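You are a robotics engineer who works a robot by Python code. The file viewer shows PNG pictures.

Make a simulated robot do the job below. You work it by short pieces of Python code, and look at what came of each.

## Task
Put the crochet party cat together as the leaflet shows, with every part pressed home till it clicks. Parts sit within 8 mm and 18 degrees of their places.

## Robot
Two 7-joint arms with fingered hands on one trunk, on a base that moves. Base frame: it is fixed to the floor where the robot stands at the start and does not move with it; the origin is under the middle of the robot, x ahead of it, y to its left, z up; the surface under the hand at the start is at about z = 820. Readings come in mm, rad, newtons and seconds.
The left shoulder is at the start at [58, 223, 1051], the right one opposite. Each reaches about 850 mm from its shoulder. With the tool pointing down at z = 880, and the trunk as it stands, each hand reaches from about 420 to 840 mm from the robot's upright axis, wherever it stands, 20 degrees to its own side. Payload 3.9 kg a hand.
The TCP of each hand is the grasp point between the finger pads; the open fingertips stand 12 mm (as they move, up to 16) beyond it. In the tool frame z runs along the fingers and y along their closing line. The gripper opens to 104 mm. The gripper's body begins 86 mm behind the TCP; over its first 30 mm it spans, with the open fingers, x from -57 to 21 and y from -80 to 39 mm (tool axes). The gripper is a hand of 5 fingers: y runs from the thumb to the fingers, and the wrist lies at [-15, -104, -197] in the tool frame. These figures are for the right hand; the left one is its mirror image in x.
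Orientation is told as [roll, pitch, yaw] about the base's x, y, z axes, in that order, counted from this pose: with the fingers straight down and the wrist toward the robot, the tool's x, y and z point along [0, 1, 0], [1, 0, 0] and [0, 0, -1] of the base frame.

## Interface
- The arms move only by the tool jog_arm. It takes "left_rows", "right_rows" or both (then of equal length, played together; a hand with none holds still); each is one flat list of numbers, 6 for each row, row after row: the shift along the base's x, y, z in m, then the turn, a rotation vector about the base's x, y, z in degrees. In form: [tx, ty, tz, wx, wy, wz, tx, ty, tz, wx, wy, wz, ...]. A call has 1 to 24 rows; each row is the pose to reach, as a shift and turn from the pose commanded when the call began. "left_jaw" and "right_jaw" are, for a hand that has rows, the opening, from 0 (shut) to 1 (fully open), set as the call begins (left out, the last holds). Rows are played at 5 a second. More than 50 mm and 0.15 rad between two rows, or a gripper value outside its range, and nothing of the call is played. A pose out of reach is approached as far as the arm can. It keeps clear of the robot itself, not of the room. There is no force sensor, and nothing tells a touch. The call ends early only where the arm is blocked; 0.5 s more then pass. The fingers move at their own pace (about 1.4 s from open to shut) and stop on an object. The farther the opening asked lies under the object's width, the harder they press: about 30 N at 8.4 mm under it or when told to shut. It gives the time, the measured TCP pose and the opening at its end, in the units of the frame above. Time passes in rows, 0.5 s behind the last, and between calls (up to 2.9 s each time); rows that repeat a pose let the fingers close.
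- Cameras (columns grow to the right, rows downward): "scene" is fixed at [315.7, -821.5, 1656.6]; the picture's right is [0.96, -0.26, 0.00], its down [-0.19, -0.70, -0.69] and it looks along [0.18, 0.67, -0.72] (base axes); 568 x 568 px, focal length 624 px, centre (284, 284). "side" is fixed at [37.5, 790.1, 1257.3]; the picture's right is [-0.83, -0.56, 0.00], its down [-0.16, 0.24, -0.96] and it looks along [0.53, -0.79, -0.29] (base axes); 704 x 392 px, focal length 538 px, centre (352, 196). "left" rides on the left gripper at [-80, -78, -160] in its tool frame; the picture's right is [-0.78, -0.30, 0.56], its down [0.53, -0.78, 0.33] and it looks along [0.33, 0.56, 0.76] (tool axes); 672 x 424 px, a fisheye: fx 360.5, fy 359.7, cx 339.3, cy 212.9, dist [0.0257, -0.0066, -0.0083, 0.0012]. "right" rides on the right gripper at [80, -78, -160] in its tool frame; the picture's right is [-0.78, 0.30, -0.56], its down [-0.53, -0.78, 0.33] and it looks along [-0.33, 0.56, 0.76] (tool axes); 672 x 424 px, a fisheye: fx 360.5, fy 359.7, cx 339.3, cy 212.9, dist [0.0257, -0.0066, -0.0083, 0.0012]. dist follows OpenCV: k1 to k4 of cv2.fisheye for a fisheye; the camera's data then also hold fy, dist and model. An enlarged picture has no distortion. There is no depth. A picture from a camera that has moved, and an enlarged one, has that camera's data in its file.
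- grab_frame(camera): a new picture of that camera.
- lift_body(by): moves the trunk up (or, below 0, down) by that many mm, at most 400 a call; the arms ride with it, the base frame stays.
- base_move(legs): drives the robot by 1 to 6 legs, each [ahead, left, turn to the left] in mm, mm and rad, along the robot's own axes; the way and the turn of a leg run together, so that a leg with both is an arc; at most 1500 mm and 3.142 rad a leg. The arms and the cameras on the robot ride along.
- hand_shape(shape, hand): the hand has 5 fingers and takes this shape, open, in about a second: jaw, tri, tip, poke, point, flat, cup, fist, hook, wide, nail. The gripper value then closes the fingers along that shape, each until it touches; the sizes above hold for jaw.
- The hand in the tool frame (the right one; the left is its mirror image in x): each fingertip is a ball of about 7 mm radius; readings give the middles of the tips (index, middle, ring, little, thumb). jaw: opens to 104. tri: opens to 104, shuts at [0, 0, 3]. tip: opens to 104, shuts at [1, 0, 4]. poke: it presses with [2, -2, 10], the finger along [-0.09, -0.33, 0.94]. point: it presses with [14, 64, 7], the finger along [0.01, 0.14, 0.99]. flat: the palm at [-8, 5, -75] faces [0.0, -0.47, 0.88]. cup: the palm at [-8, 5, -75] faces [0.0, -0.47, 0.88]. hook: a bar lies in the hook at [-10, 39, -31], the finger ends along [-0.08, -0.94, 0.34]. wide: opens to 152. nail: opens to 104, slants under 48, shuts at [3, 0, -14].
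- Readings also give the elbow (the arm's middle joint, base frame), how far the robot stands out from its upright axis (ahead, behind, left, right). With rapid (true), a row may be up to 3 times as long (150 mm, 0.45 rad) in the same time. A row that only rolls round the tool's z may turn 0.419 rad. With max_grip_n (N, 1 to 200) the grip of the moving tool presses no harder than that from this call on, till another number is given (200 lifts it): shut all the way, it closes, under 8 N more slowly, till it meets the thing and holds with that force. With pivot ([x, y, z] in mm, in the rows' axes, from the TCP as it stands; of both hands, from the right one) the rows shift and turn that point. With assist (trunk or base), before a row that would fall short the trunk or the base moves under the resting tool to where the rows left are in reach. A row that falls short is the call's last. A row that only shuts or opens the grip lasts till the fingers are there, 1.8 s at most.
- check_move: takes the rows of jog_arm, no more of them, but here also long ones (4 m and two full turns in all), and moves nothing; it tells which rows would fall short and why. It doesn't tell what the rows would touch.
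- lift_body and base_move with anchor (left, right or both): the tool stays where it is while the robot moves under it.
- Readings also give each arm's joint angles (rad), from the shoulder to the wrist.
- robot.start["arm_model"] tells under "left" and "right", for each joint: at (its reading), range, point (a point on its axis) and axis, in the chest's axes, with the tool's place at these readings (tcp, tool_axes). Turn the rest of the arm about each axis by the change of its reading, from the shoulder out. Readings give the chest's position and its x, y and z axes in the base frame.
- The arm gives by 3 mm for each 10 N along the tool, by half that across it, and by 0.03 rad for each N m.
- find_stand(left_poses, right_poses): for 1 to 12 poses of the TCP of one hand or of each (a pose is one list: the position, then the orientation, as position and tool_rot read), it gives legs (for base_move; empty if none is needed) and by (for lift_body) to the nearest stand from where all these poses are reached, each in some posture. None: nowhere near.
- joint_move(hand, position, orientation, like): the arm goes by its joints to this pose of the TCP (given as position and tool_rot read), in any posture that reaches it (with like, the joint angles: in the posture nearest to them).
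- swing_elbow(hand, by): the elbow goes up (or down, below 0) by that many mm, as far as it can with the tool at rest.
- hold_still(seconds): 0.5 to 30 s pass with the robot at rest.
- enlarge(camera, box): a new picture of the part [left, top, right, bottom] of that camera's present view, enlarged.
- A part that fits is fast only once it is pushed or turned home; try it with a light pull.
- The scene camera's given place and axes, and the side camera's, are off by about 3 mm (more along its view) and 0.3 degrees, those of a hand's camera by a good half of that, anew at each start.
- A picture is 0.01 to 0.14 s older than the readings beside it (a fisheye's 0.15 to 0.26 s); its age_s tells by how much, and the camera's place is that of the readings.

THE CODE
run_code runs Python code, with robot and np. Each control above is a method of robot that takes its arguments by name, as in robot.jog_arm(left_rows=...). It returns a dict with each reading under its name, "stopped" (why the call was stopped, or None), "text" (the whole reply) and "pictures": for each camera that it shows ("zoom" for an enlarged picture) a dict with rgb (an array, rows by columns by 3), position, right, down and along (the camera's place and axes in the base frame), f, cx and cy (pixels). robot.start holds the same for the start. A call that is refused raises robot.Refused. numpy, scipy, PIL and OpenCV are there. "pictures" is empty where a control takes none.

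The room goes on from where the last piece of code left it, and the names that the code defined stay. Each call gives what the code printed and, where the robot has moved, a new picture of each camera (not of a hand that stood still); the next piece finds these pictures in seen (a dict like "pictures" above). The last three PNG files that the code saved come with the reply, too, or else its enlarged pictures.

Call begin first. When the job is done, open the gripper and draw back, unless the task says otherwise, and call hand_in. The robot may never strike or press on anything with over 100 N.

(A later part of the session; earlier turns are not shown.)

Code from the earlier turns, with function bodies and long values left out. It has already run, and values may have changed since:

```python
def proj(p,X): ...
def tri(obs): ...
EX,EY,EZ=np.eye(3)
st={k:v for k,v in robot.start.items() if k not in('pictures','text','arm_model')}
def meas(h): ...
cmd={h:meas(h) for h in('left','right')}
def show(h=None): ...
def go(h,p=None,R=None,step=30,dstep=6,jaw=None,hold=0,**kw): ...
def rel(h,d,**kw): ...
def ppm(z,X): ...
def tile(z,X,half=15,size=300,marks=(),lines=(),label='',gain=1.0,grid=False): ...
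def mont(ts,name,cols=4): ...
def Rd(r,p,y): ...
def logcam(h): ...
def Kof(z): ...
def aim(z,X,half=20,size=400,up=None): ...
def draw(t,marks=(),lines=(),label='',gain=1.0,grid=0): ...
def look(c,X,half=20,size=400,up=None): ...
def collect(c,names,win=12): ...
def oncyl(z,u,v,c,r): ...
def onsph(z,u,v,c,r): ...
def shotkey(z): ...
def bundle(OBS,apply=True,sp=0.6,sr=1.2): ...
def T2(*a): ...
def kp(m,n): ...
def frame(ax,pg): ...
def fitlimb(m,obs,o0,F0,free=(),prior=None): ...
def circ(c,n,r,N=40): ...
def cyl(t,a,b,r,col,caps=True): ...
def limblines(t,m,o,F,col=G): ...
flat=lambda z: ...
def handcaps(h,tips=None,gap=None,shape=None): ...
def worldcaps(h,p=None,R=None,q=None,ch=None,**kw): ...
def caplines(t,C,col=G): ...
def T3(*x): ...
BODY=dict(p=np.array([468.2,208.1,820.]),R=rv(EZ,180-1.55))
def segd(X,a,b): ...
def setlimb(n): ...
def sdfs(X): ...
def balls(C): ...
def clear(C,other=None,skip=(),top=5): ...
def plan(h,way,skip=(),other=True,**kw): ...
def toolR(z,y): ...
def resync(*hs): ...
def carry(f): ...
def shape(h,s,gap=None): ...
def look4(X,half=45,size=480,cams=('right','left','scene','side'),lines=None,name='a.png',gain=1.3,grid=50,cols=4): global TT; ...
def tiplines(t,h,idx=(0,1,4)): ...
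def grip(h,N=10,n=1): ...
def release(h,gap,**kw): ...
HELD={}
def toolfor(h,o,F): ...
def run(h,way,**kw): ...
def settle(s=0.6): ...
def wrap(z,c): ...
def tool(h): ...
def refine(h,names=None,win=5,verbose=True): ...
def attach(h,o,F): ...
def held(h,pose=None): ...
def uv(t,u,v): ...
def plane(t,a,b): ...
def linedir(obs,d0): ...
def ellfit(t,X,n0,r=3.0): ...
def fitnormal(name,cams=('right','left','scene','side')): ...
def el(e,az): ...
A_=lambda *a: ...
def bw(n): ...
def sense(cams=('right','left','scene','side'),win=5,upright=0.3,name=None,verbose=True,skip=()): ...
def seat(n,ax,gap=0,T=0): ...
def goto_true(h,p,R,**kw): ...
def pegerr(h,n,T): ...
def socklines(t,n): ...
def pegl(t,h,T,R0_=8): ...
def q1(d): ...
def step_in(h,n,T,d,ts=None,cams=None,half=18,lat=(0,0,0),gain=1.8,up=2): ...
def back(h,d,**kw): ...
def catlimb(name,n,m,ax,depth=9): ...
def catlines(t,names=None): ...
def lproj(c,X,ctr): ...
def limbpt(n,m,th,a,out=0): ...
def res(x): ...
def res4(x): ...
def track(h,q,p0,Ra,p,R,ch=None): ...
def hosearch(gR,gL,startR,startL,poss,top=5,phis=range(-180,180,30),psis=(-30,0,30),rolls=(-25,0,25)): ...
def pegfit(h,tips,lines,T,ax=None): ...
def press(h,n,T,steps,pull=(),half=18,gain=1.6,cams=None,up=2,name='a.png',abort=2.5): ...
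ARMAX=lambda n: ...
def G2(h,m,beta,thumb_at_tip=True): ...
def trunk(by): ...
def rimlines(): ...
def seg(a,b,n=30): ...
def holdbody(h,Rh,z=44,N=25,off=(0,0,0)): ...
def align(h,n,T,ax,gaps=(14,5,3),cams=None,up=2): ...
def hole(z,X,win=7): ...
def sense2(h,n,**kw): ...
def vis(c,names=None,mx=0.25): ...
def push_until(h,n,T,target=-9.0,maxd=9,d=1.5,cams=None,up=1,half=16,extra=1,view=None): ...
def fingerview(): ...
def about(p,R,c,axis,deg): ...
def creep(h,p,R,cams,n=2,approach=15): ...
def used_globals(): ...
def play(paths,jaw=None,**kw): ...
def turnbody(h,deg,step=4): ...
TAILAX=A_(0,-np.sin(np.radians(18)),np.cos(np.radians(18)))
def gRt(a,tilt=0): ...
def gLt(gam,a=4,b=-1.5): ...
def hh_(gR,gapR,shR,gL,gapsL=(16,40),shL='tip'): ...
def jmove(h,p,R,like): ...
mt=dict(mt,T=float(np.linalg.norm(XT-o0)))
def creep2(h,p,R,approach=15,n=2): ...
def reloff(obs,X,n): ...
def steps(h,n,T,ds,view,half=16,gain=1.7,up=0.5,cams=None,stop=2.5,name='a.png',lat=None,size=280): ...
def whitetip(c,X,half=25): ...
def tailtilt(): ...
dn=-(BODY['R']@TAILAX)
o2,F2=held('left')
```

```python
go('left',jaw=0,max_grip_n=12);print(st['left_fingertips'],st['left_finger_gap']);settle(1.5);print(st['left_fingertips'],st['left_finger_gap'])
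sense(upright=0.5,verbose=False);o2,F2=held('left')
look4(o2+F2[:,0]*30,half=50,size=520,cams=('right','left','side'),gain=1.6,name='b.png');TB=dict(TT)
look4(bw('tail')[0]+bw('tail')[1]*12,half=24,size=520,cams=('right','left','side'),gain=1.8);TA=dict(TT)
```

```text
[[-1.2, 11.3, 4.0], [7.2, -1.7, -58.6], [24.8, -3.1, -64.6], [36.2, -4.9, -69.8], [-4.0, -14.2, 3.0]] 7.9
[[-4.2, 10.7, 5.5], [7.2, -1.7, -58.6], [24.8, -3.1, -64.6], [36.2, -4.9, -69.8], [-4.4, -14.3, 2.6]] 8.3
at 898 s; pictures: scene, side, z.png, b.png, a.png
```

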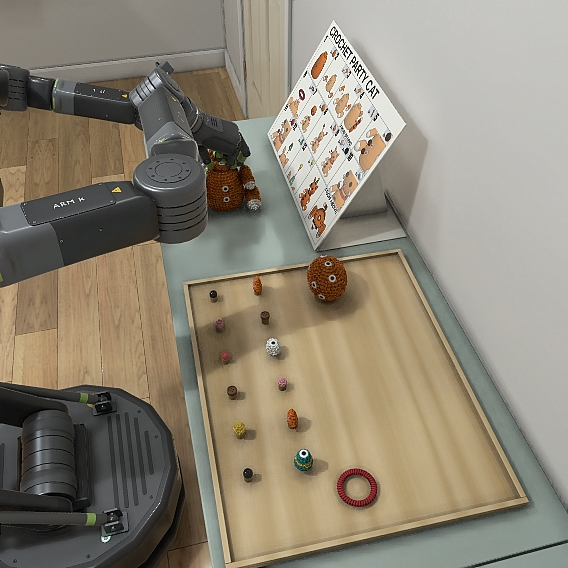

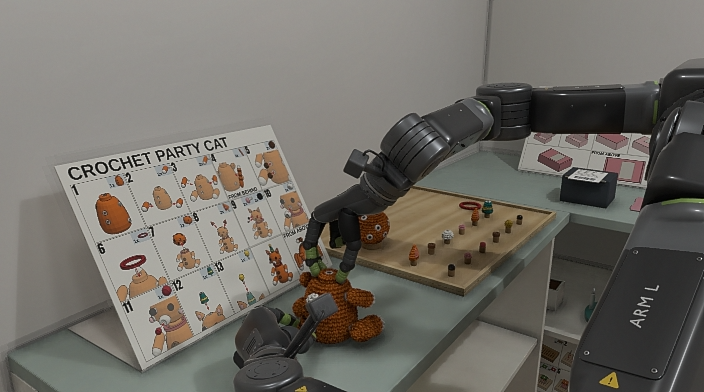

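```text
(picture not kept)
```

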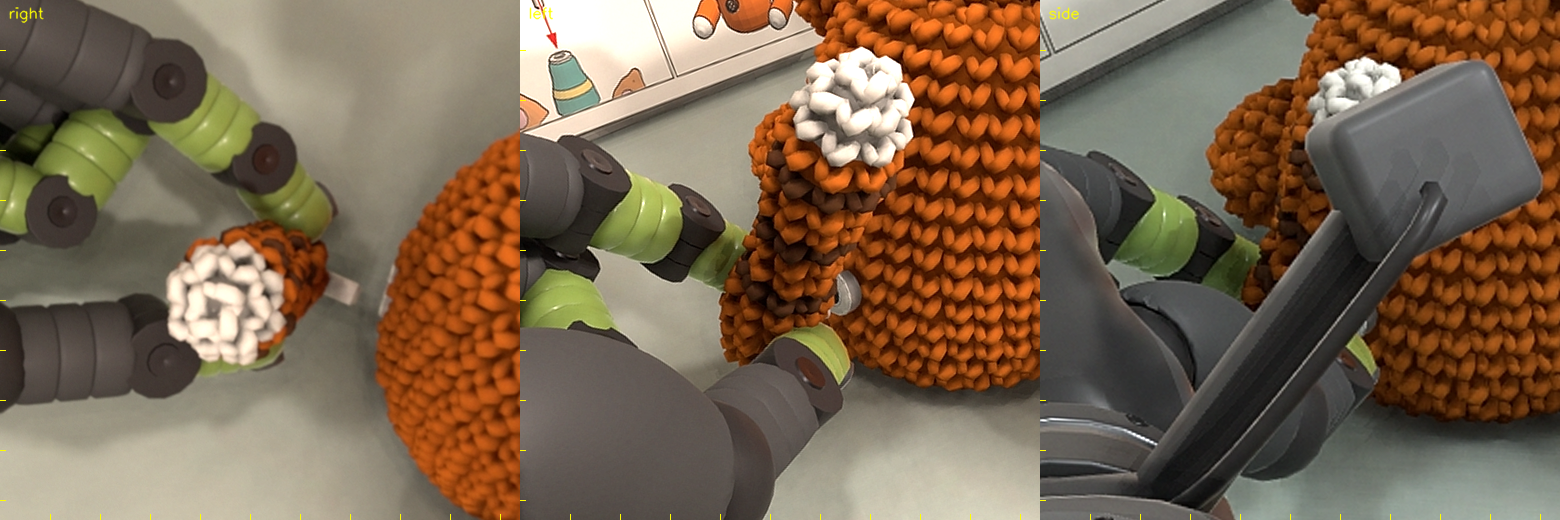

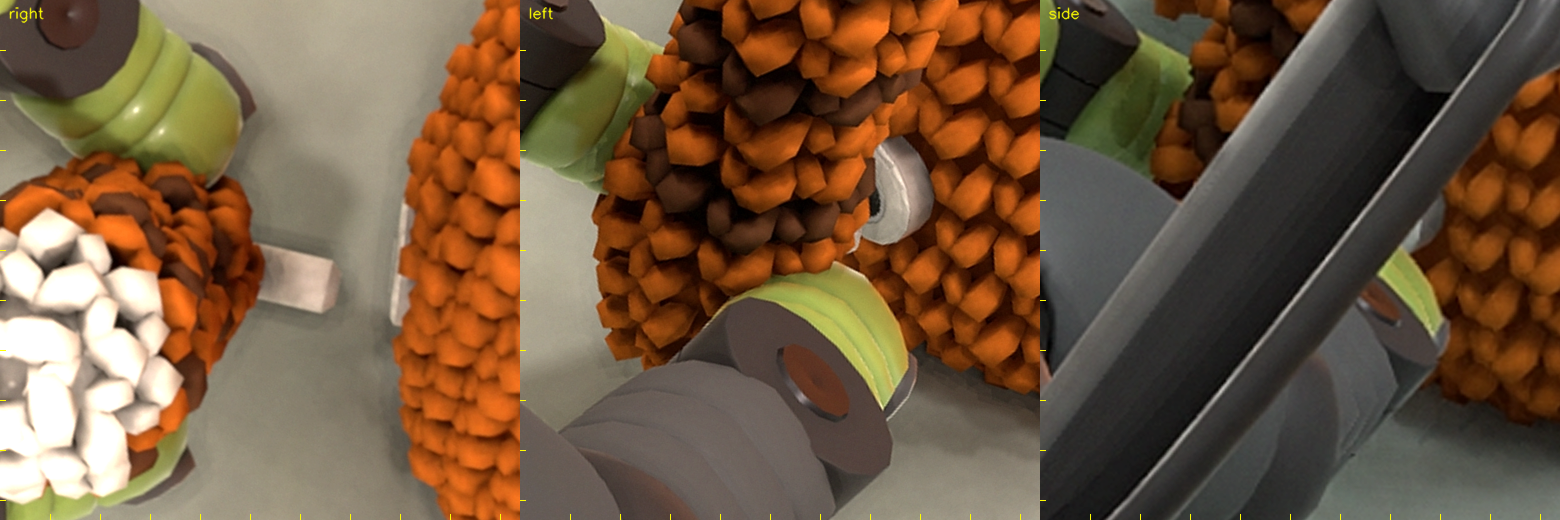

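```python
go('left',jaw=0,max_grip_n=15)
pl,Rl=cmd['left'];print(proj(seen['scene'],[555,305,890]),proj(seen['scene'],[575,305,890]))
plan('left',[(pl+[0,30,10],Rl),([560,328,900],Rl)])
run('left',[(pl+[0,30,10],Rl),([560,328,900],Rl)],step=12);settle();sense(upright=0.5,verbose=False);o2,F2=held('left');print(st['left_fingertips'])
look4(o2+F2[:,1]*12,half=22,size=480,lines=lambda t:pegl(t,'left',mt['T']),gain=1.5,name='a.png');TA=dict(TT)
look4(o2+F2[:,0]*35,half=55,size=480,lines=lambda t:limblines(t,mt,o2,F2),gain=1.5,name='b.png');TB=dict(TT)
```

```text
[253.7  143.71] [262.69 142.33]
left [468.73 309.76 866.88] ik True mg 0.53 [(25.8, 'table', 'f3'), (34.7, 'body', 't4'), (69.7, 'cat_legR', 't4'), (73.3, 'cat_armR', 't4')]
left [560. 328. 900.] ik True mg 0.38 [(39.1, 'table', 'f3'), (54.8, 'body', 't4'), (55.6, 'leaflet', 'f3'), (87.4, 'cat_armL', 't0')]
every row is in reach
[[-3.2, 11.0, 4.1], [7.2, -1.7, -58.6], [24.8, -3.1, -64.6], [36.2, -4.9, -69.8], [-3.6, -14.8, 3.4]]
at 902 s; pictures: scene, left, side, z.png, a.png, b.png
```

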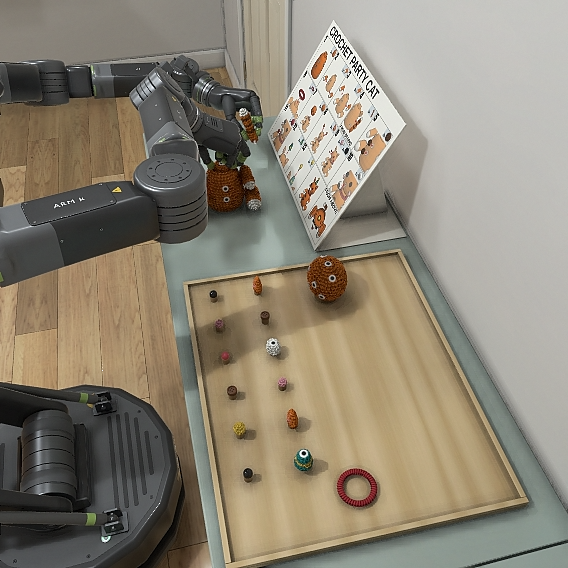

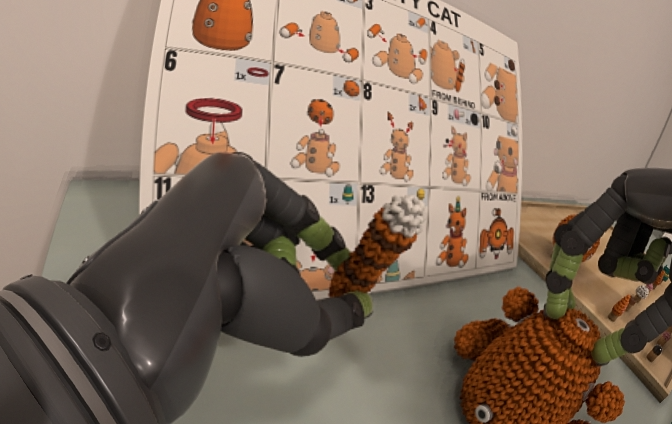

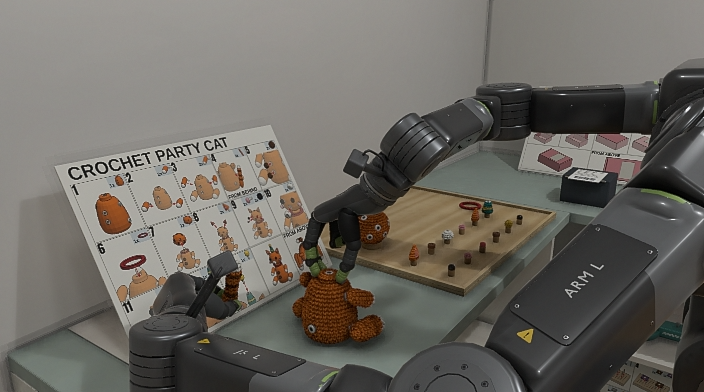

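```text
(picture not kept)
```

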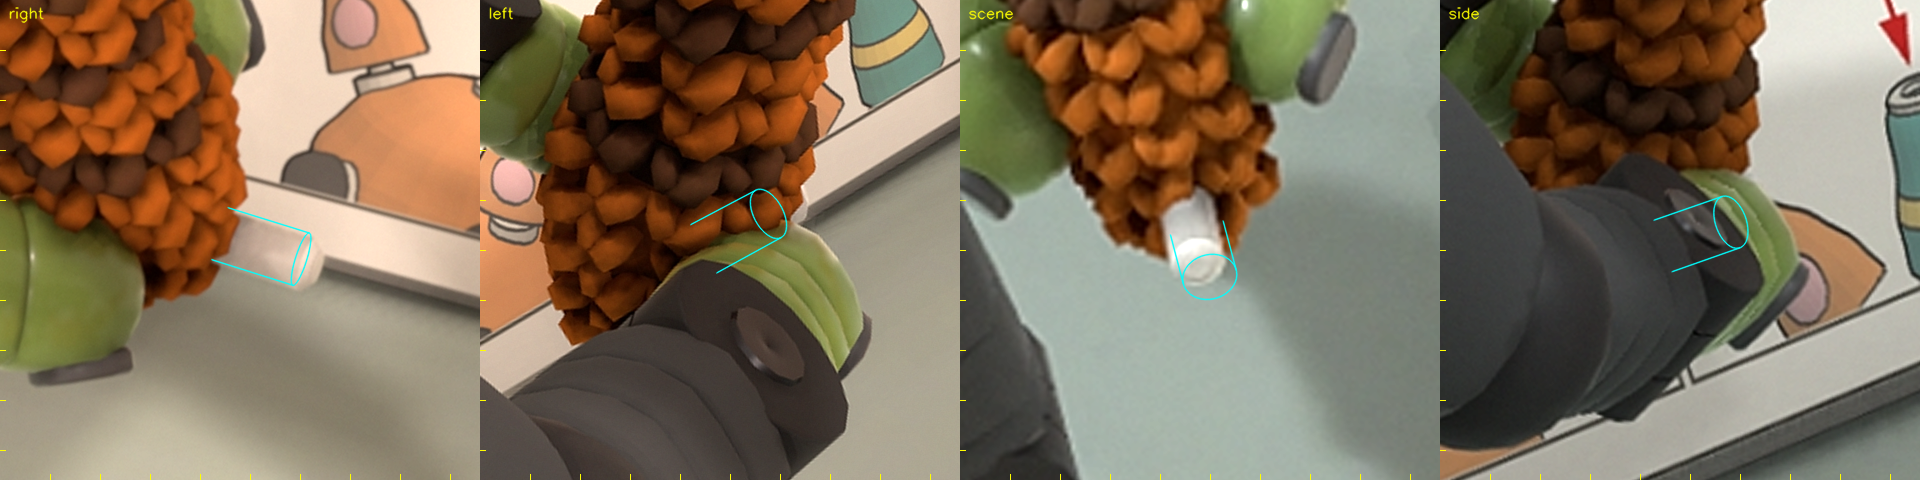

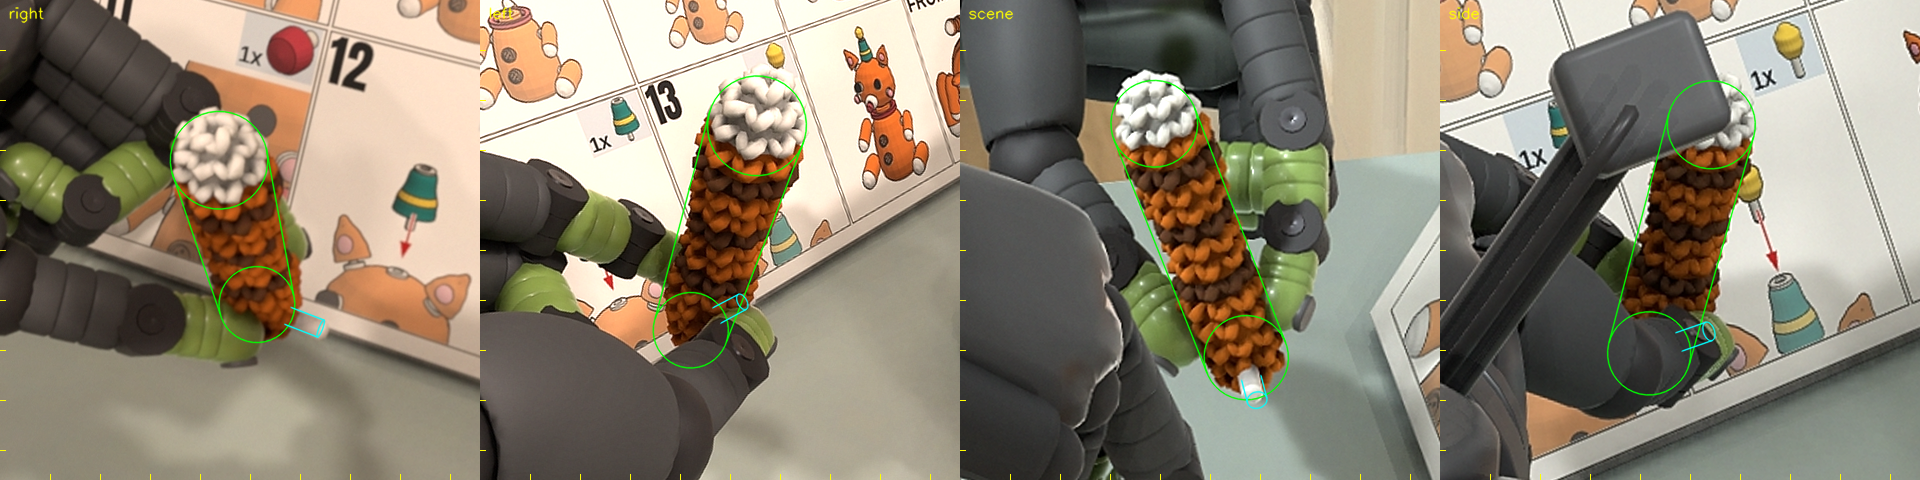

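```python
XT=T2((TA['right'],311,263),(TA['scene'],239,262));XB=T2((TB['right'],218,157),(TB['left'],281,113),(TB['scene'],196,114))
pg_=linedir([(TA['right'],(230,236),(311,262)),(TA['scene'],(1187,205),(1199,262))],F2[:,1]);print(F2.T@pg_,F2.T@(XT-o2),F2.T@(XB-o2))
on=XT-mt['T']*pg_;Fn=frame(XB-on,pg_);on=XT-mt['T']*Fn[:,1];print(F2.T@Fn);attach('left',on,Fn)
print('tips in tail frame',[Fn.T@(tool('left')[0]+tool('left')[1]@np.array(st['left_fingertips'][i])-on) for i in(0,4)],HELD['left'])
mont([draw(t,lines=limblines(t,mt,on,Fn)+tiplines(t,'left',(0,4)),gain=1.4) for t in TB.values()],'a.png')
```

```text
tri resid [0.95 0.4  0.77]
dir [-0.1  -0.99  0.02] res deg [ 0. -0.]
[ 0.04  1.   -0.02] [ 2.72 19.41 -0.67] [71.45  0.41  0.43]
[[ 1.    0.01 -0.01]
 [-0.01  1.    0.02]
 [ 0.01 -0.02  1.  ]]
tips in tail frame [array([ 9.61, -1.8 , 11.57]), array([ 10.33,  -1.14, -14.23])] (array([ 4.39, -0.63, 10.16]), array([[-0.86, -0.51, -0.02],
       [-0.  , -0.04,  1.  ],
       [-0.51,  0.86,  0.03]]))
at 902 s; pictures: a.png
```

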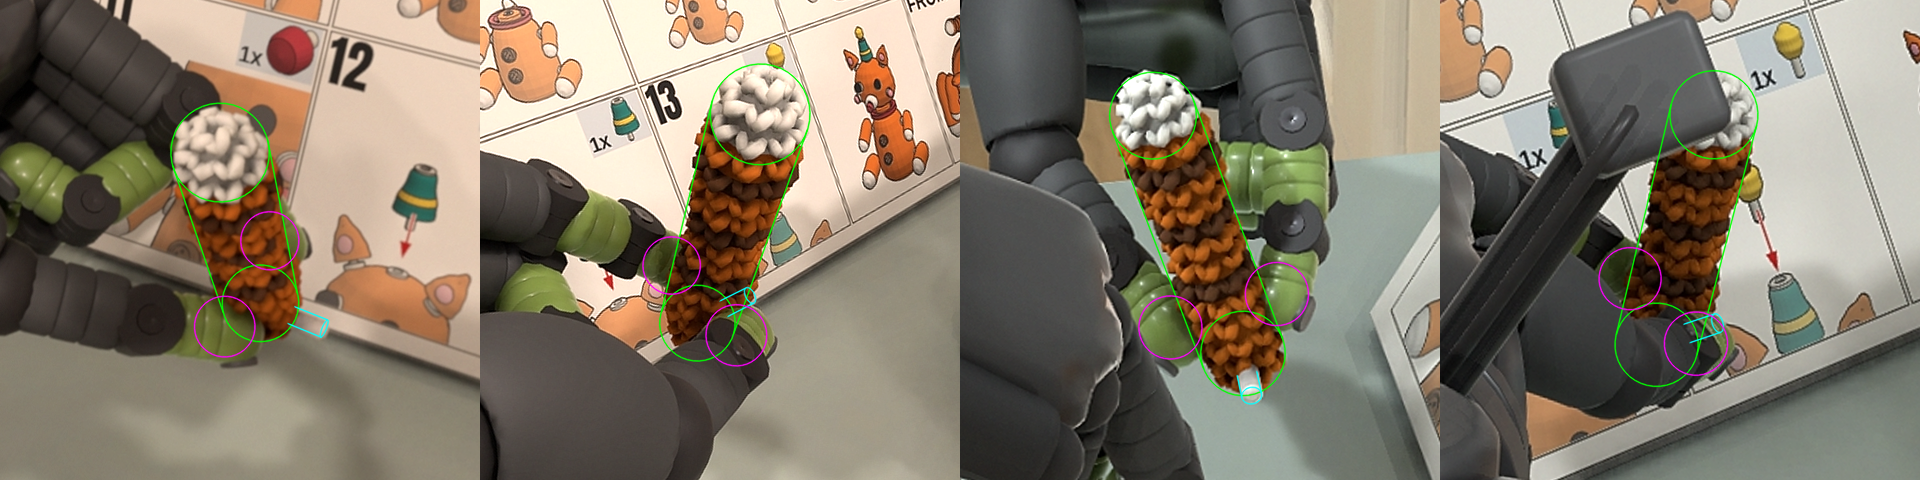

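```python
rel('right',[0,0,-4],step=2);settle();sense(upright=0.5);show('right')
pI,RI=toolfor('left',*seat('tail',BODY['R']@TAILAX,35,mt['T']))
pt_,Rt_=tool('left');goto_true('left',pI+[0,10,8],RI,step=12);goto_true;settle();sense(upright=0.5,verbose=False)
align('left','tail',mt['T'],TAILAX,gaps=(18,10,5),cams=('left','right','scene','side'),up=0.5);print(st['left_fingertips'])
look4(bw('tail')[0]+bw('tail')[1]*3,half=16,size=520,cams=('right','left'),lines=lambda t:socklines(t,'tail')[:2]+pegl(t,'left',mt['T']),gain=1.8)
```

```text
seen right:neck left:tail scene:neck(0.4) scene:btnU scene:btnD side:tail +1 static
body [470.7  207.15 819.97] rpy [  0.65   0.23 -93.18] moved [ 0.01  0.15 -0.01  0.11 -0.05 -0.1 ] {'right': [0.45, -1.39, 7.49], 'left': [0.94, 0.49, -1.66]}
right p [470.  207.2 920.2] err [ 0.21 -0.59  6.33] rerr [0.16 0.11 0.32] gap 28.7 q [ 1.56 -0.18 -1.61  1.4   0.84 -1.42  1.78]
gap 17.61 lateral [ 0.65 -0.03  0.29] angle 0.6 ax in body [ 0.02 -0.32  0.95]
gap 10.07 lateral [-0.52  0.02  0.18] angle 0.3 ax in body [ 0.02 -0.31  0.95]
gap 5.13 lateral [ 1.31 -0.06  1.22] angle 0.7 ax in body [ 0.01 -0.31  0.95]
[[-4.4, 10.9, 3.8], [7.2, -1.7, -58.6], [24.8, -3.1, -64.6], [36.2, -4.9, -69.8], [-3.6, -14.8, 3.4]]
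at 911 s; pictures: scene, left, side, z.png, a.png
```

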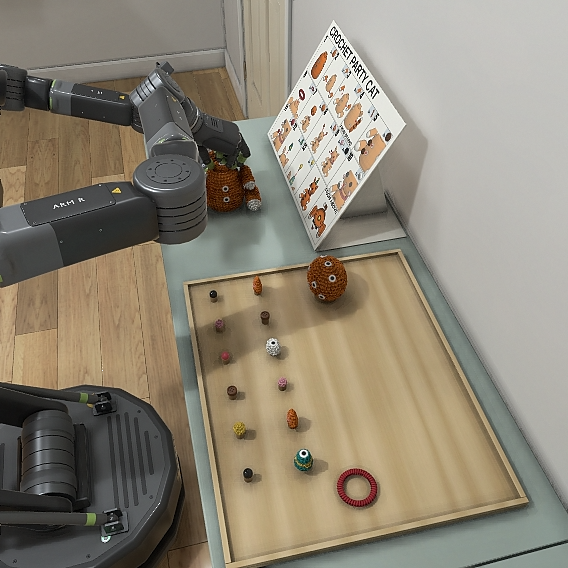

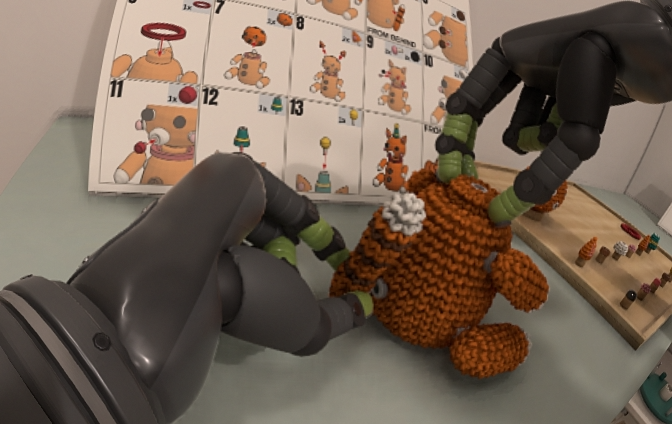

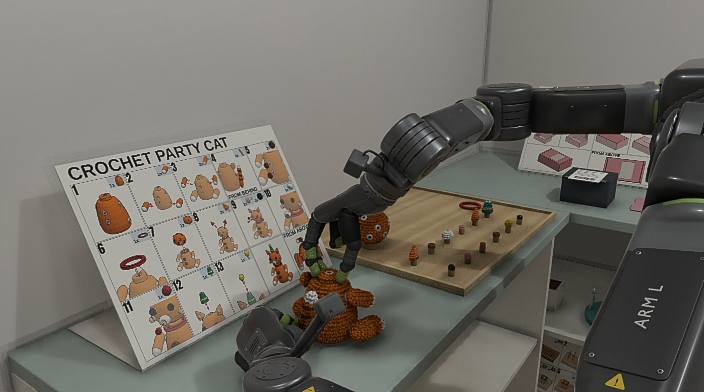

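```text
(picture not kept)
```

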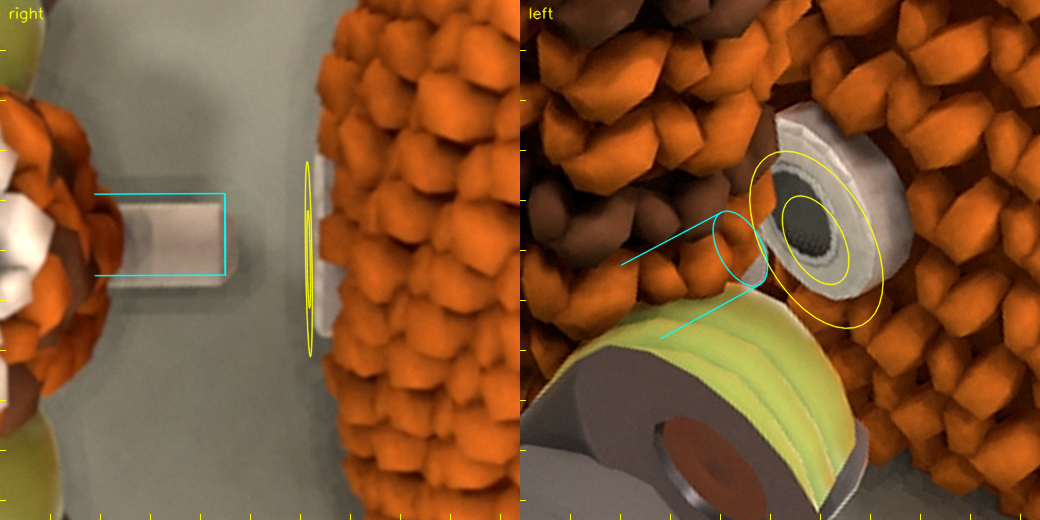

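```python
lat,g_=reloff([(TT['right'],(238,244),(315,245)),(TT['left'],(741,249),(800,212))],*bw('tail'))
rel('left',lat*0.8-bw('tail')[1]*2.2);settle();sense(upright=0.5,verbose=False);pegerr('left','tail',mt['T'])
look4(bw('tail')[0]+bw('tail')[1]*3,half=16,size=520,cams=('right','left'),lines=lambda t:socklines(t,'tail')[:2]+pegl(t,'left',mt['T']),gain=1.8)
```

```text
gap 4.71 move [-0.34  0.    0.67] res [-0.01 -0.01  0.01  0.  ]
gap 2.65 lateral [ 1.54 -0.08  1.56] angle 0.8 ax in body [ 0.01 -0.31  0.95]
at 912 s; pictures: scene, side, z.png, a.png
```

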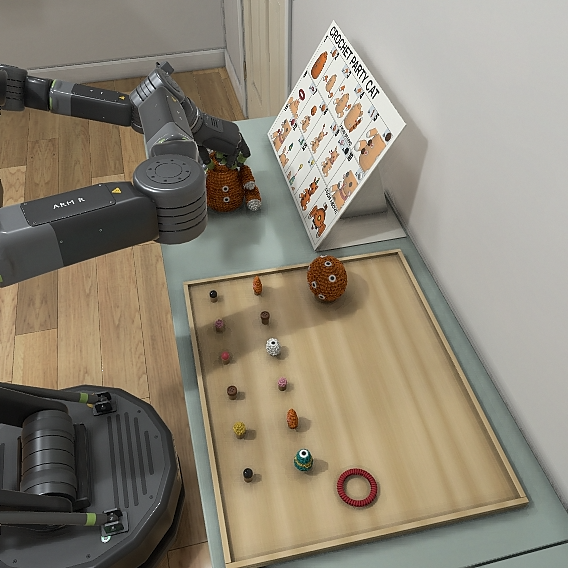

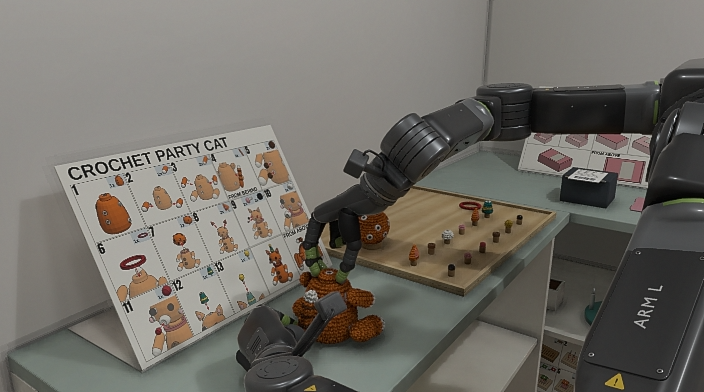

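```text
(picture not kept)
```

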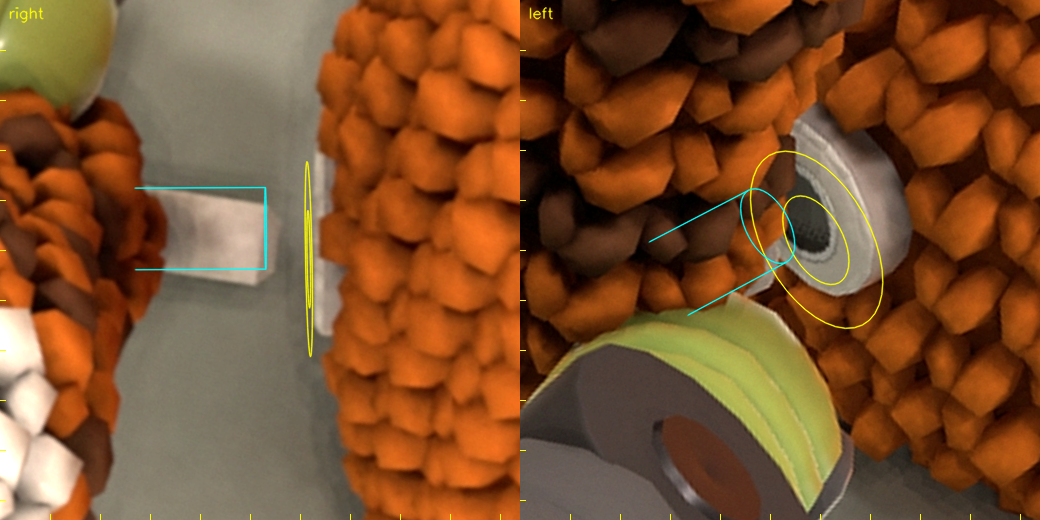

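```python
print(st['left_fingertips'][0],st['left_fingertips'][4])
rel('left',bw('tail')[1]*6,step=3);ts_=[]
for i in range(8):
    settle(0.8);print(st['left_fingertips'][0],st['left_fingertips'][4],st['left_finger_gap'])
    o2,F2=held('left');ts_.append(draw(look('left',o2+F2[:,0]*30,48,240,EZ),gain=1.5))
mont(ts_,'a.png',8)
```

```text
[-0.7, 11.1, 5.3] [-3.8, -14.7, 2.8]
[-2.9, 10.8, 4.9] [-0.1, -14.6, 2.7] 6.5
[-2.9, 10.8, 4.9] [-2.1, -14.9, 2.8] 7.5
[-2.9, 10.8, 4.9] [-2.1, -14.9, 2.8] 7.5
[-2.9, 10.8, 4.9] [-4.0, -14.1, 2.9] 7.6
[-2.9, 10.8, 4.9] [-4.0, -14.1, 2.9] 7.6
[-2.9, 10.8, 4.9] [-2.8, -14.5, 2.9] 7.9
[-2.9, 10.8, 4.9] [-2.8, -14.5, 2.9] 7.9
[-2.9, 10.8, 4.9] [-2.8, -14.5, 2.9] 7.9
at 919 s; pictures: scene, left, side, a.png
```

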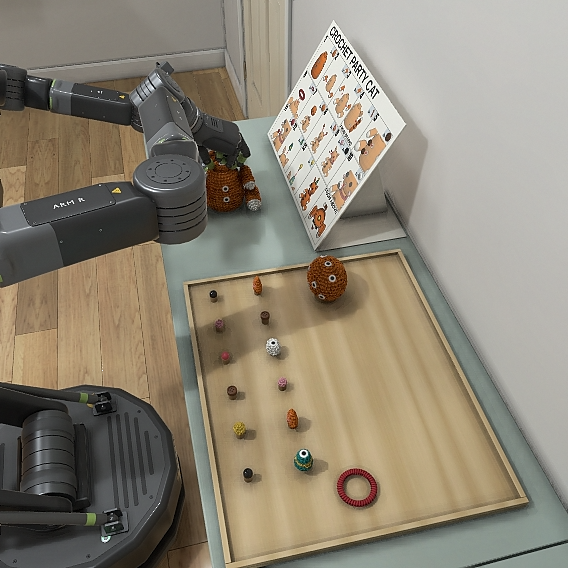

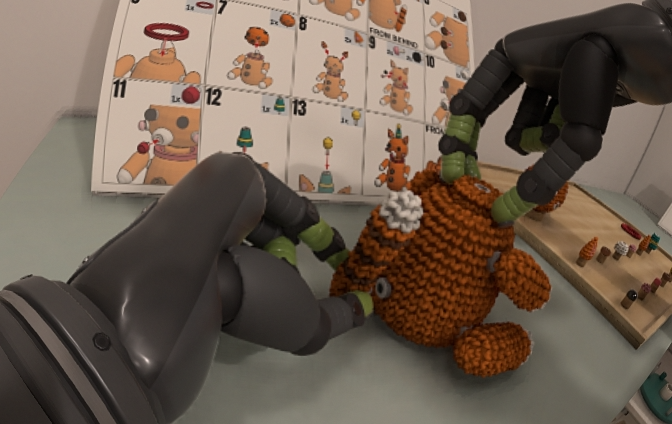

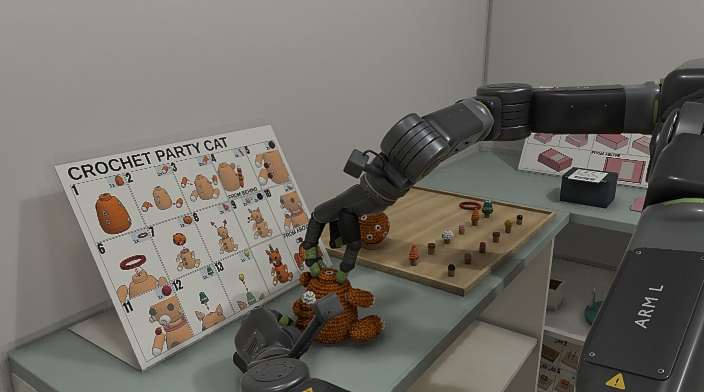

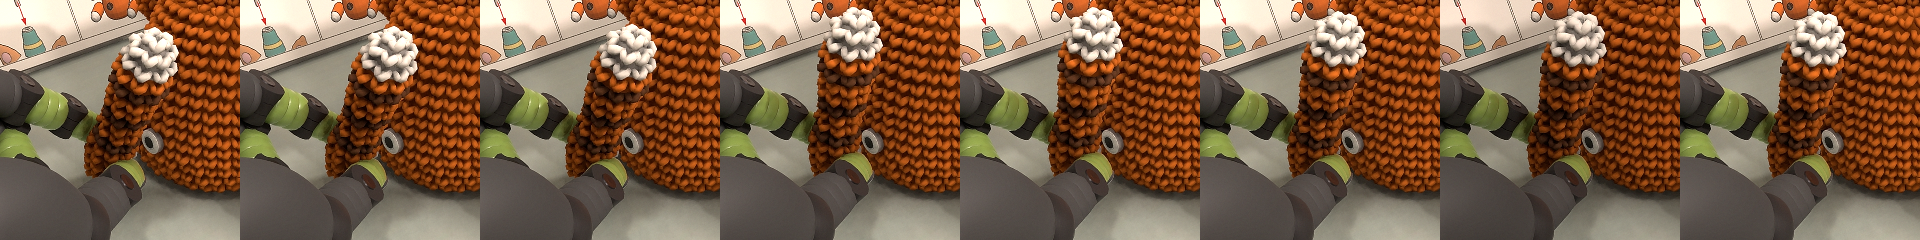

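```python
go('left',jaw=0,max_grip_n=9);ts_=[]
for i in range(8):
    settle(1.0);o2,F2=held('left');t,c_=whitetip('left',o2+F2[:,0]*71);print(st['left_fingertips'][0],st['left_fingertips'][4],st['left_finger_gap'],c_)
sense(upright=0.5,verbose=False);pegerr('left','tail',mt['T'])
look4(bw('tail')[0]+bw('tail')[1]*6,half=20,size=520,cams=('right','left'),lines=lambda t:socklines(t,'tail')[:2]+pegl(t,'left',mt['T']),gain=1.8)
```

```text
[-2.3, 10.3, 3.1] [-1.9, -15.2, 4.0] 8.5 [151.09 151.98]
[-2.3, 10.3, 3.1] [-1.9, -15.2, 4.0] 8.5 [91.51 93.71]
[-1.2, 11.9, 4.3] [0.8, -14.6, 2.7] 9.8 [154.64 152.07]
[-1.2, 11.9, 4.3] [0.0, -15.6, 3.5] 9.9 [157.31 154.64]
[-1.2, 11.9, 4.3] [0.0, -15.6, 3.5] 9.9 [157.24 154.77]
[-1.2, 11.9, 4.3] [0.0, -15.6, 3.5] 9.9 [157.34 154.82]
[-1.2, 11.9, 4.3] [0.0, -15.6, 3.5] 9.9 [157.66 154.84]
[-1.2, 11.9, 4.3] [0.0, -15.6, 3.5] 9.9 [152.95 157.74]
gap 7.90 lateral [-0.13  0.01 -0.  ] angle 0.3 ax in body [ 0.01 -0.31  0.95]
at 928 s; pictures: scene, side, z.png, a.png
```

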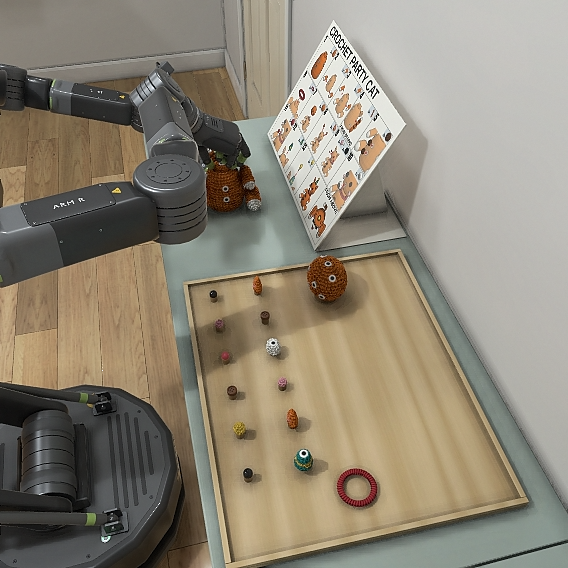

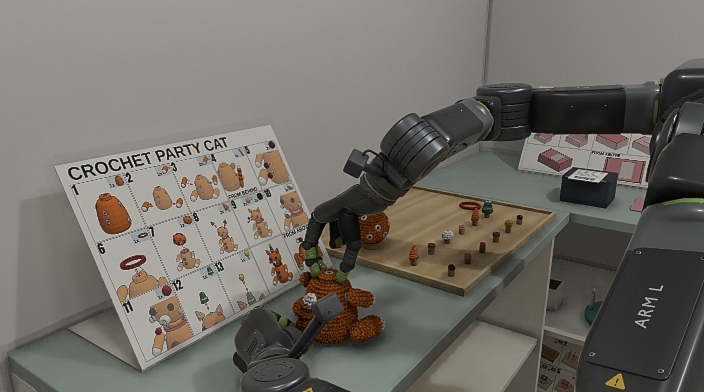

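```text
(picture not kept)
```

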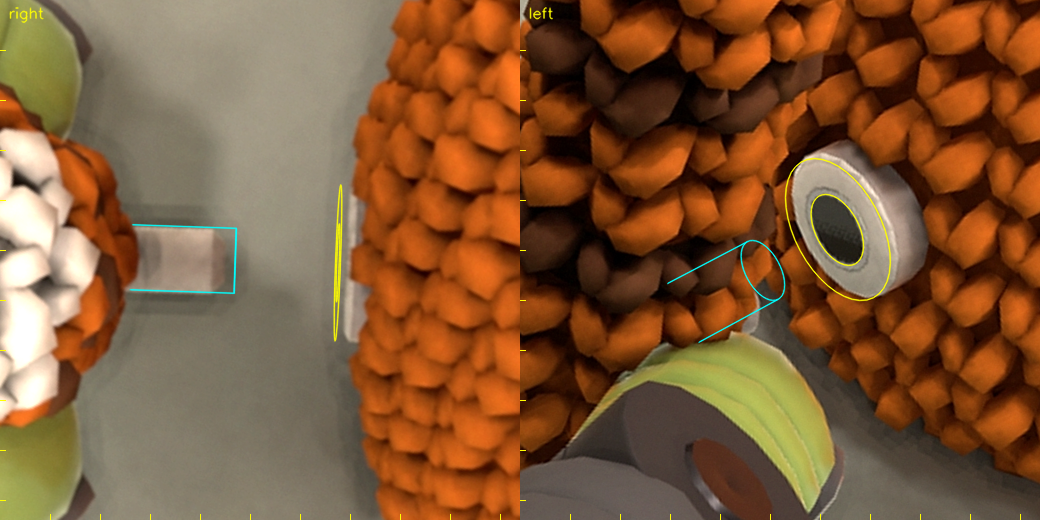

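```python
lat,g_=reloff([(TT['right'],(226,260),(346,270)),(TT['left'],(738,302),(837,228))],*bw('tail'))
s_,nn=bw('tail');o2,F2=held('left');attach('left',s_+nn*g_-lat-mt['T']*F2[:,1],F2)
rel('left',lat*0.85-nn*(g_-3));settle();sense(upright=0.5,verbose=False);pegerr('left','tail',mt['T']);print(st['left_fingertips'])
look4(bw('tail')[0]+bw('tail')[1]*3,half=16,size=520,cams=('right','left'),lines=lambda t:socklines(t,'tail')[:2]+pegl(t,'left',mt['T']),gain=1.8)
```

```text
gap 9.09 move [-1.52  0.01  3.6 ] res [-0.04 -0.06  0.07  0.02]
gap 4.05 lateral [ 1.78 -0.07  0.35] angle 0.7 ax in body [ 0.01 -0.31  0.95]
[[-1.2, 11.9, 4.3], [7.2, -1.7, -58.6], [24.8, -3.1, -64.6], [36.2, -4.9, -69.8], [0.0, -15.6, 3.5]]
at 929 s; pictures: scene, left, side, z.png, a.png
```

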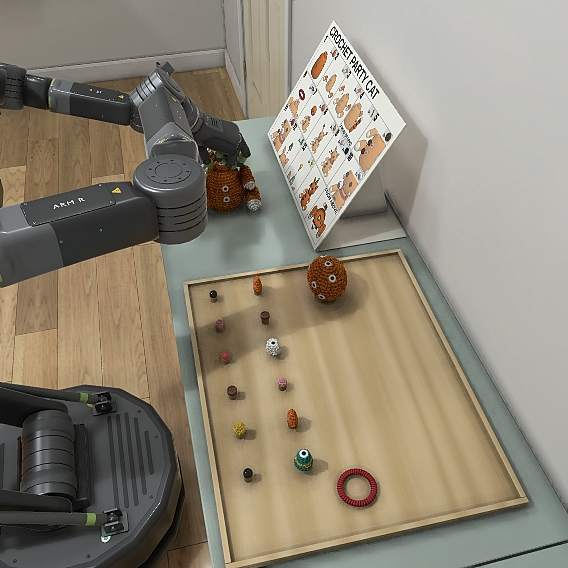

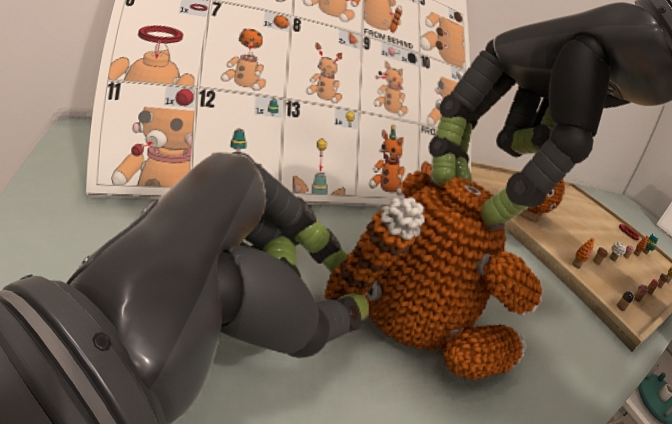

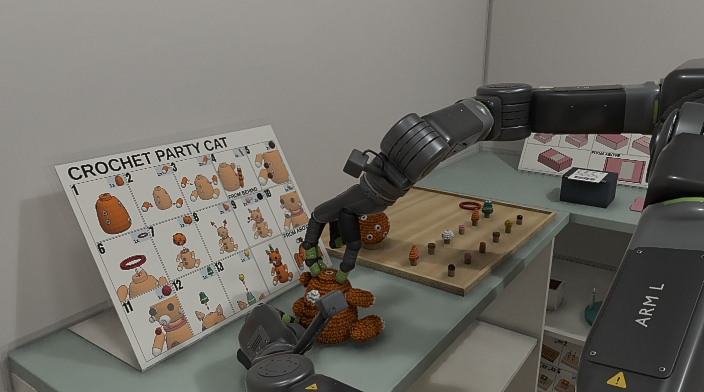

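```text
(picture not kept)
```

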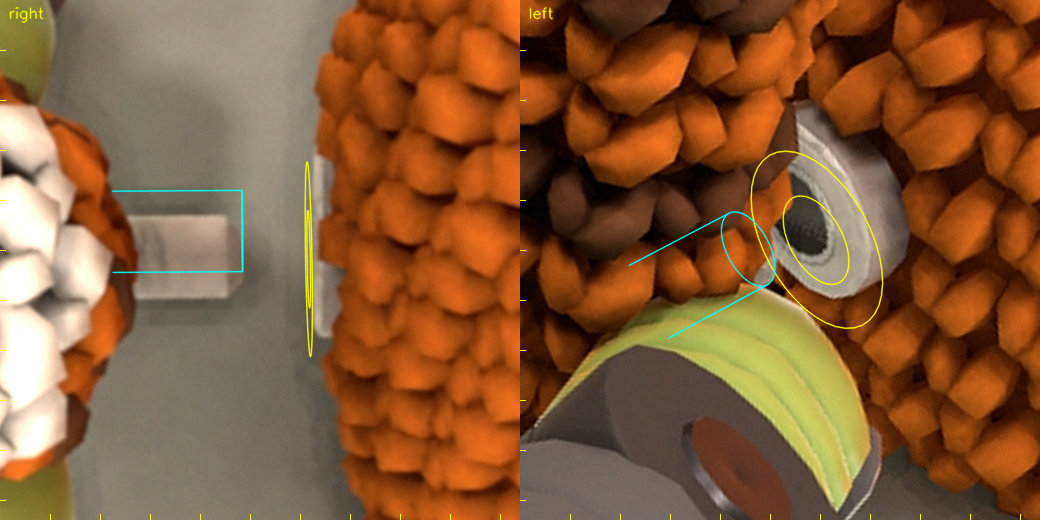

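```python
lat,g_=reloff([(TT['right'],(243,256),(315,245)),(TT['left'],(749,249),(796,211))],*bw('tail'))
s_,nn=bw('tail');TL0=tool('left')[0].copy();ML0=meas('left')[0].copy();CL0=cmd['left'][0].copy();G0=g_
def tailstate(tag=''):
    o_,F_=held('left');X=o_+F_[:,0]*71;t1,c1=whitetip('left',X);t2,c2=whitetip('right',X);B_,e_=tri([(t1,*c1),(t2,*c2)])
    Bb=BODY['R'].T@(B_-bw('tail')[0]);dm=meas('left')[0]-ML0;dc=cmd['left'][0]-CL0
    print(tag,'cmd %.1f hand %.1f'%(G0+dc@nn,G0+dm@nn),'give',(dm-dc).round(1),'tip behind mouth %.1f lean %.1f (res %.1f)'%(-Bb[0],np.degrees(np.arctan2(-Bb[1],Bb[2])),e_.max()),'body',BODY['p'].round(1),st['left_fingertips'][0],st['left_fingertips'][4])
    return [draw(look(v,s_+nn*5,26,260,EZ),gain=1.7,label='%.1f'%(G0+dc@nn)) for v in('right','left')]
def tstep(d,extra=0,tag=''):
    rel('left',-nn*d+extra,step=2);settle(0.5);sense(upright=0.5,verbose=False,skip=('tail',),win=4);return tailstate(tag)
ts_=[tailstate()]
for i,d in enumerate([2,2,2,2.5,2]): ts_.append(tstep(d,lat*0.85 if i==0 else 0))
mont([r[j] for j in(0,1) for r in ts_],'a.png',len(ts_))
```

```text
gap 4.43 move [ 0.51 -0.02  0.42] res [-0.01 -0.01  0.01  0.  ]
 cmd 4.4 hand 4.4 give [0. 0. 0.] tip behind mouth 20.4 lean 18.1 (res 0.2) body [469.2 206.8 819.7] [-1.2, 11.9, 4.3] [0.0, -15.6, 3.5]
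 cmd 2.4 hand 3.4 give [0.1 0.9 0.9] tip behind mouth 18.0 lean 17.6 (res 0.1) body [469.2 206.8 819.7] [-1.2, 11.9, 4.3] [0.0, -15.6, 3.5]
 cmd 0.4 hand 0.8 give [0.4 0.3 2.2] tip behind mouth 16.2 lean 17.9 (res 0.4) body [469.1 206.8 819.7] [-1.2, 11.9, 4.3] [0.7, -15.1, 3.0]
 cmd -1.6 hand -0.7 give [0.8 0.8 0.8] tip behind mouth 13.4 lean 18.3 (res 0.3) body [469.1 206.8 819.7] [-1.2, 11.9, 4.3] [0.7, -15.1, 3.0]
 cmd -4.1 hand -3.1 give [-0.6  1.   0.7] tip behind mouth 8.6 lean 18.2 (res 0.2) body [469.2 206.8 819.7] [-1.2, 11.9, 4.3] [0.0, -14.2, 2.9]
 cmd -6.1 hand -5.4 give [-0.6  0.7  1.5] tip behind mouth 7.2 lean 17.9 (res 0.5) body [469.2 206.8 819.7] [-1.2, 11.9, 4.3] [0.0, -14.2, 2.9]
at 935 s; pictures: scene, left, side, z.png, a.png
```

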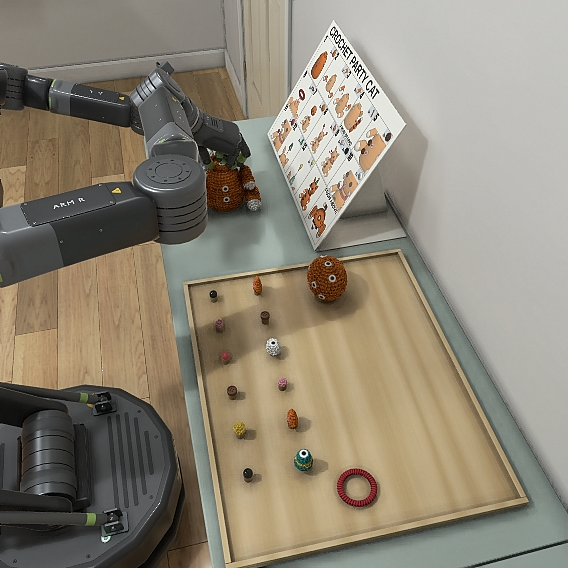

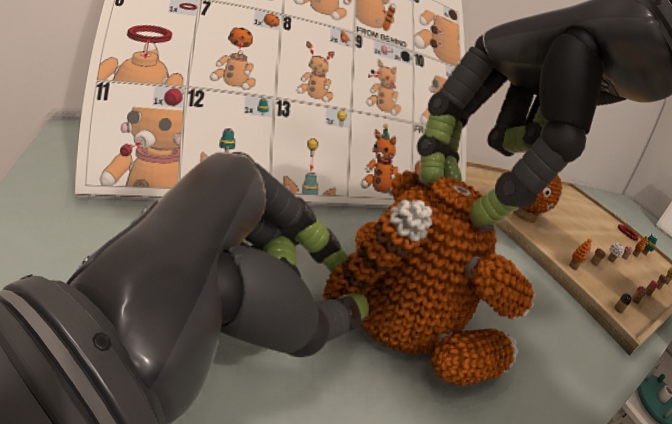

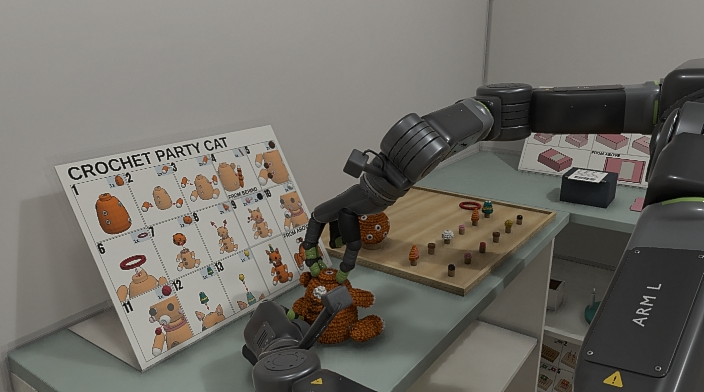

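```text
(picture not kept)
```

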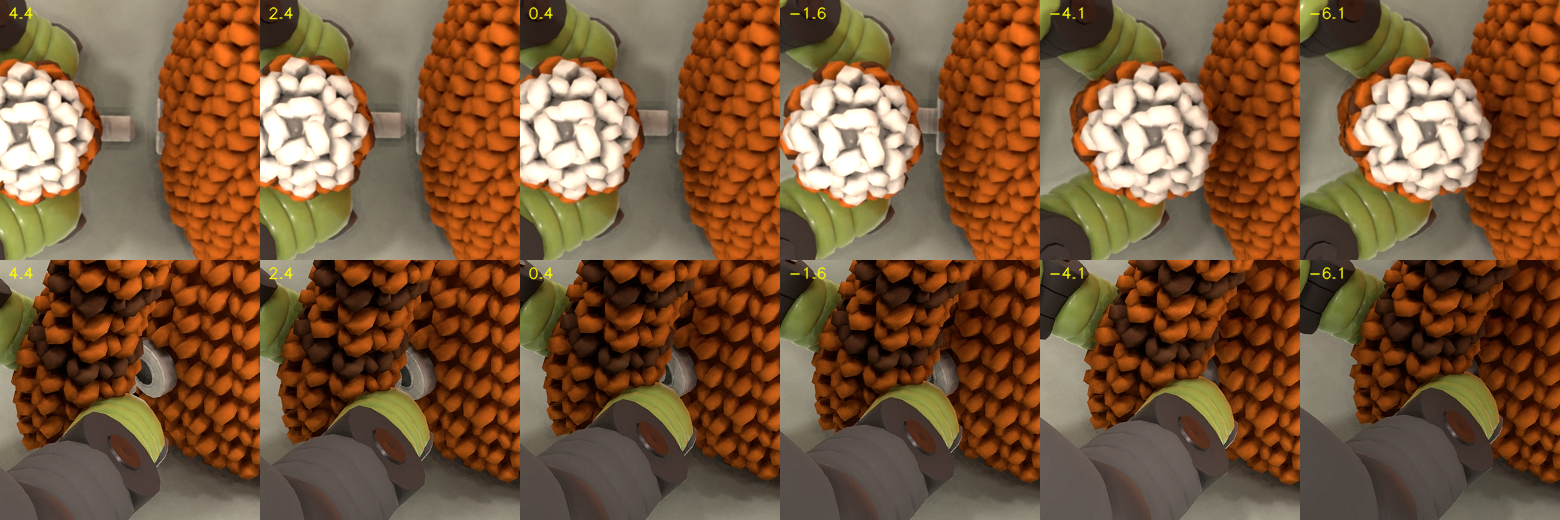

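```python
ts_=[tstep(1.2,dn*1.0)]
ts_.append(tstep(1.5))
go('left',jaw=0,max_grip_n=15)
for d in (1.5,1.5,1.5): ts_.append(tstep(d,dn*0.3))
mont([r[j] for j in(0,1) for r in ts_],'a.png',len(ts_))
```

```text
cmd -7.3 hand -6.4 give [ 1.3  0.8 -0. ] tip behind mouth 6.9 lean 17.4 (res 0.1) body [469.2 206.8 819.7] [-1.2, 11.9, 4.3] [0.0, -14.2, 2.9]
 cmd -8.8 hand -8.0 give [0.3 0.7 1.1] tip behind mouth 7.1 lean 17.7 (res 0.4) body [469.1 206.8 819.7] [-1.2, 11.9, 4.3] [-0.8, -15.5, 2.6]
 cmd -10.3 hand -7.9 give [0.4 2.3 0.9] tip behind mouth 7.7 lean 23.3 (res 0.2) body [469.3 206.5 819.7] [-3.6, 10.9, 5.0] [0.5, -15.0, 2.5]
 cmd -11.8 hand -7.5 give [ 0.7  4.3 -1.2] tip behind mouth 8.9 lean 23.8 (res 0.5) body [469.4 206.3 819.7] [-3.6, 10.9, 5.0] [-1.1, -15.6, 3.3]
 cmd -13.3 hand -7.9 give [ 0.8  5.4 -1.1] tip behind mouth 8.6 lean 23.7 (res 0.3) body [469.5 206.1 819.7] [-3.6, 10.9, 5.0] [-1.1, -15.6, 3.3]
at 940 s; pictures: scene, left, side, z.png, a.png
```

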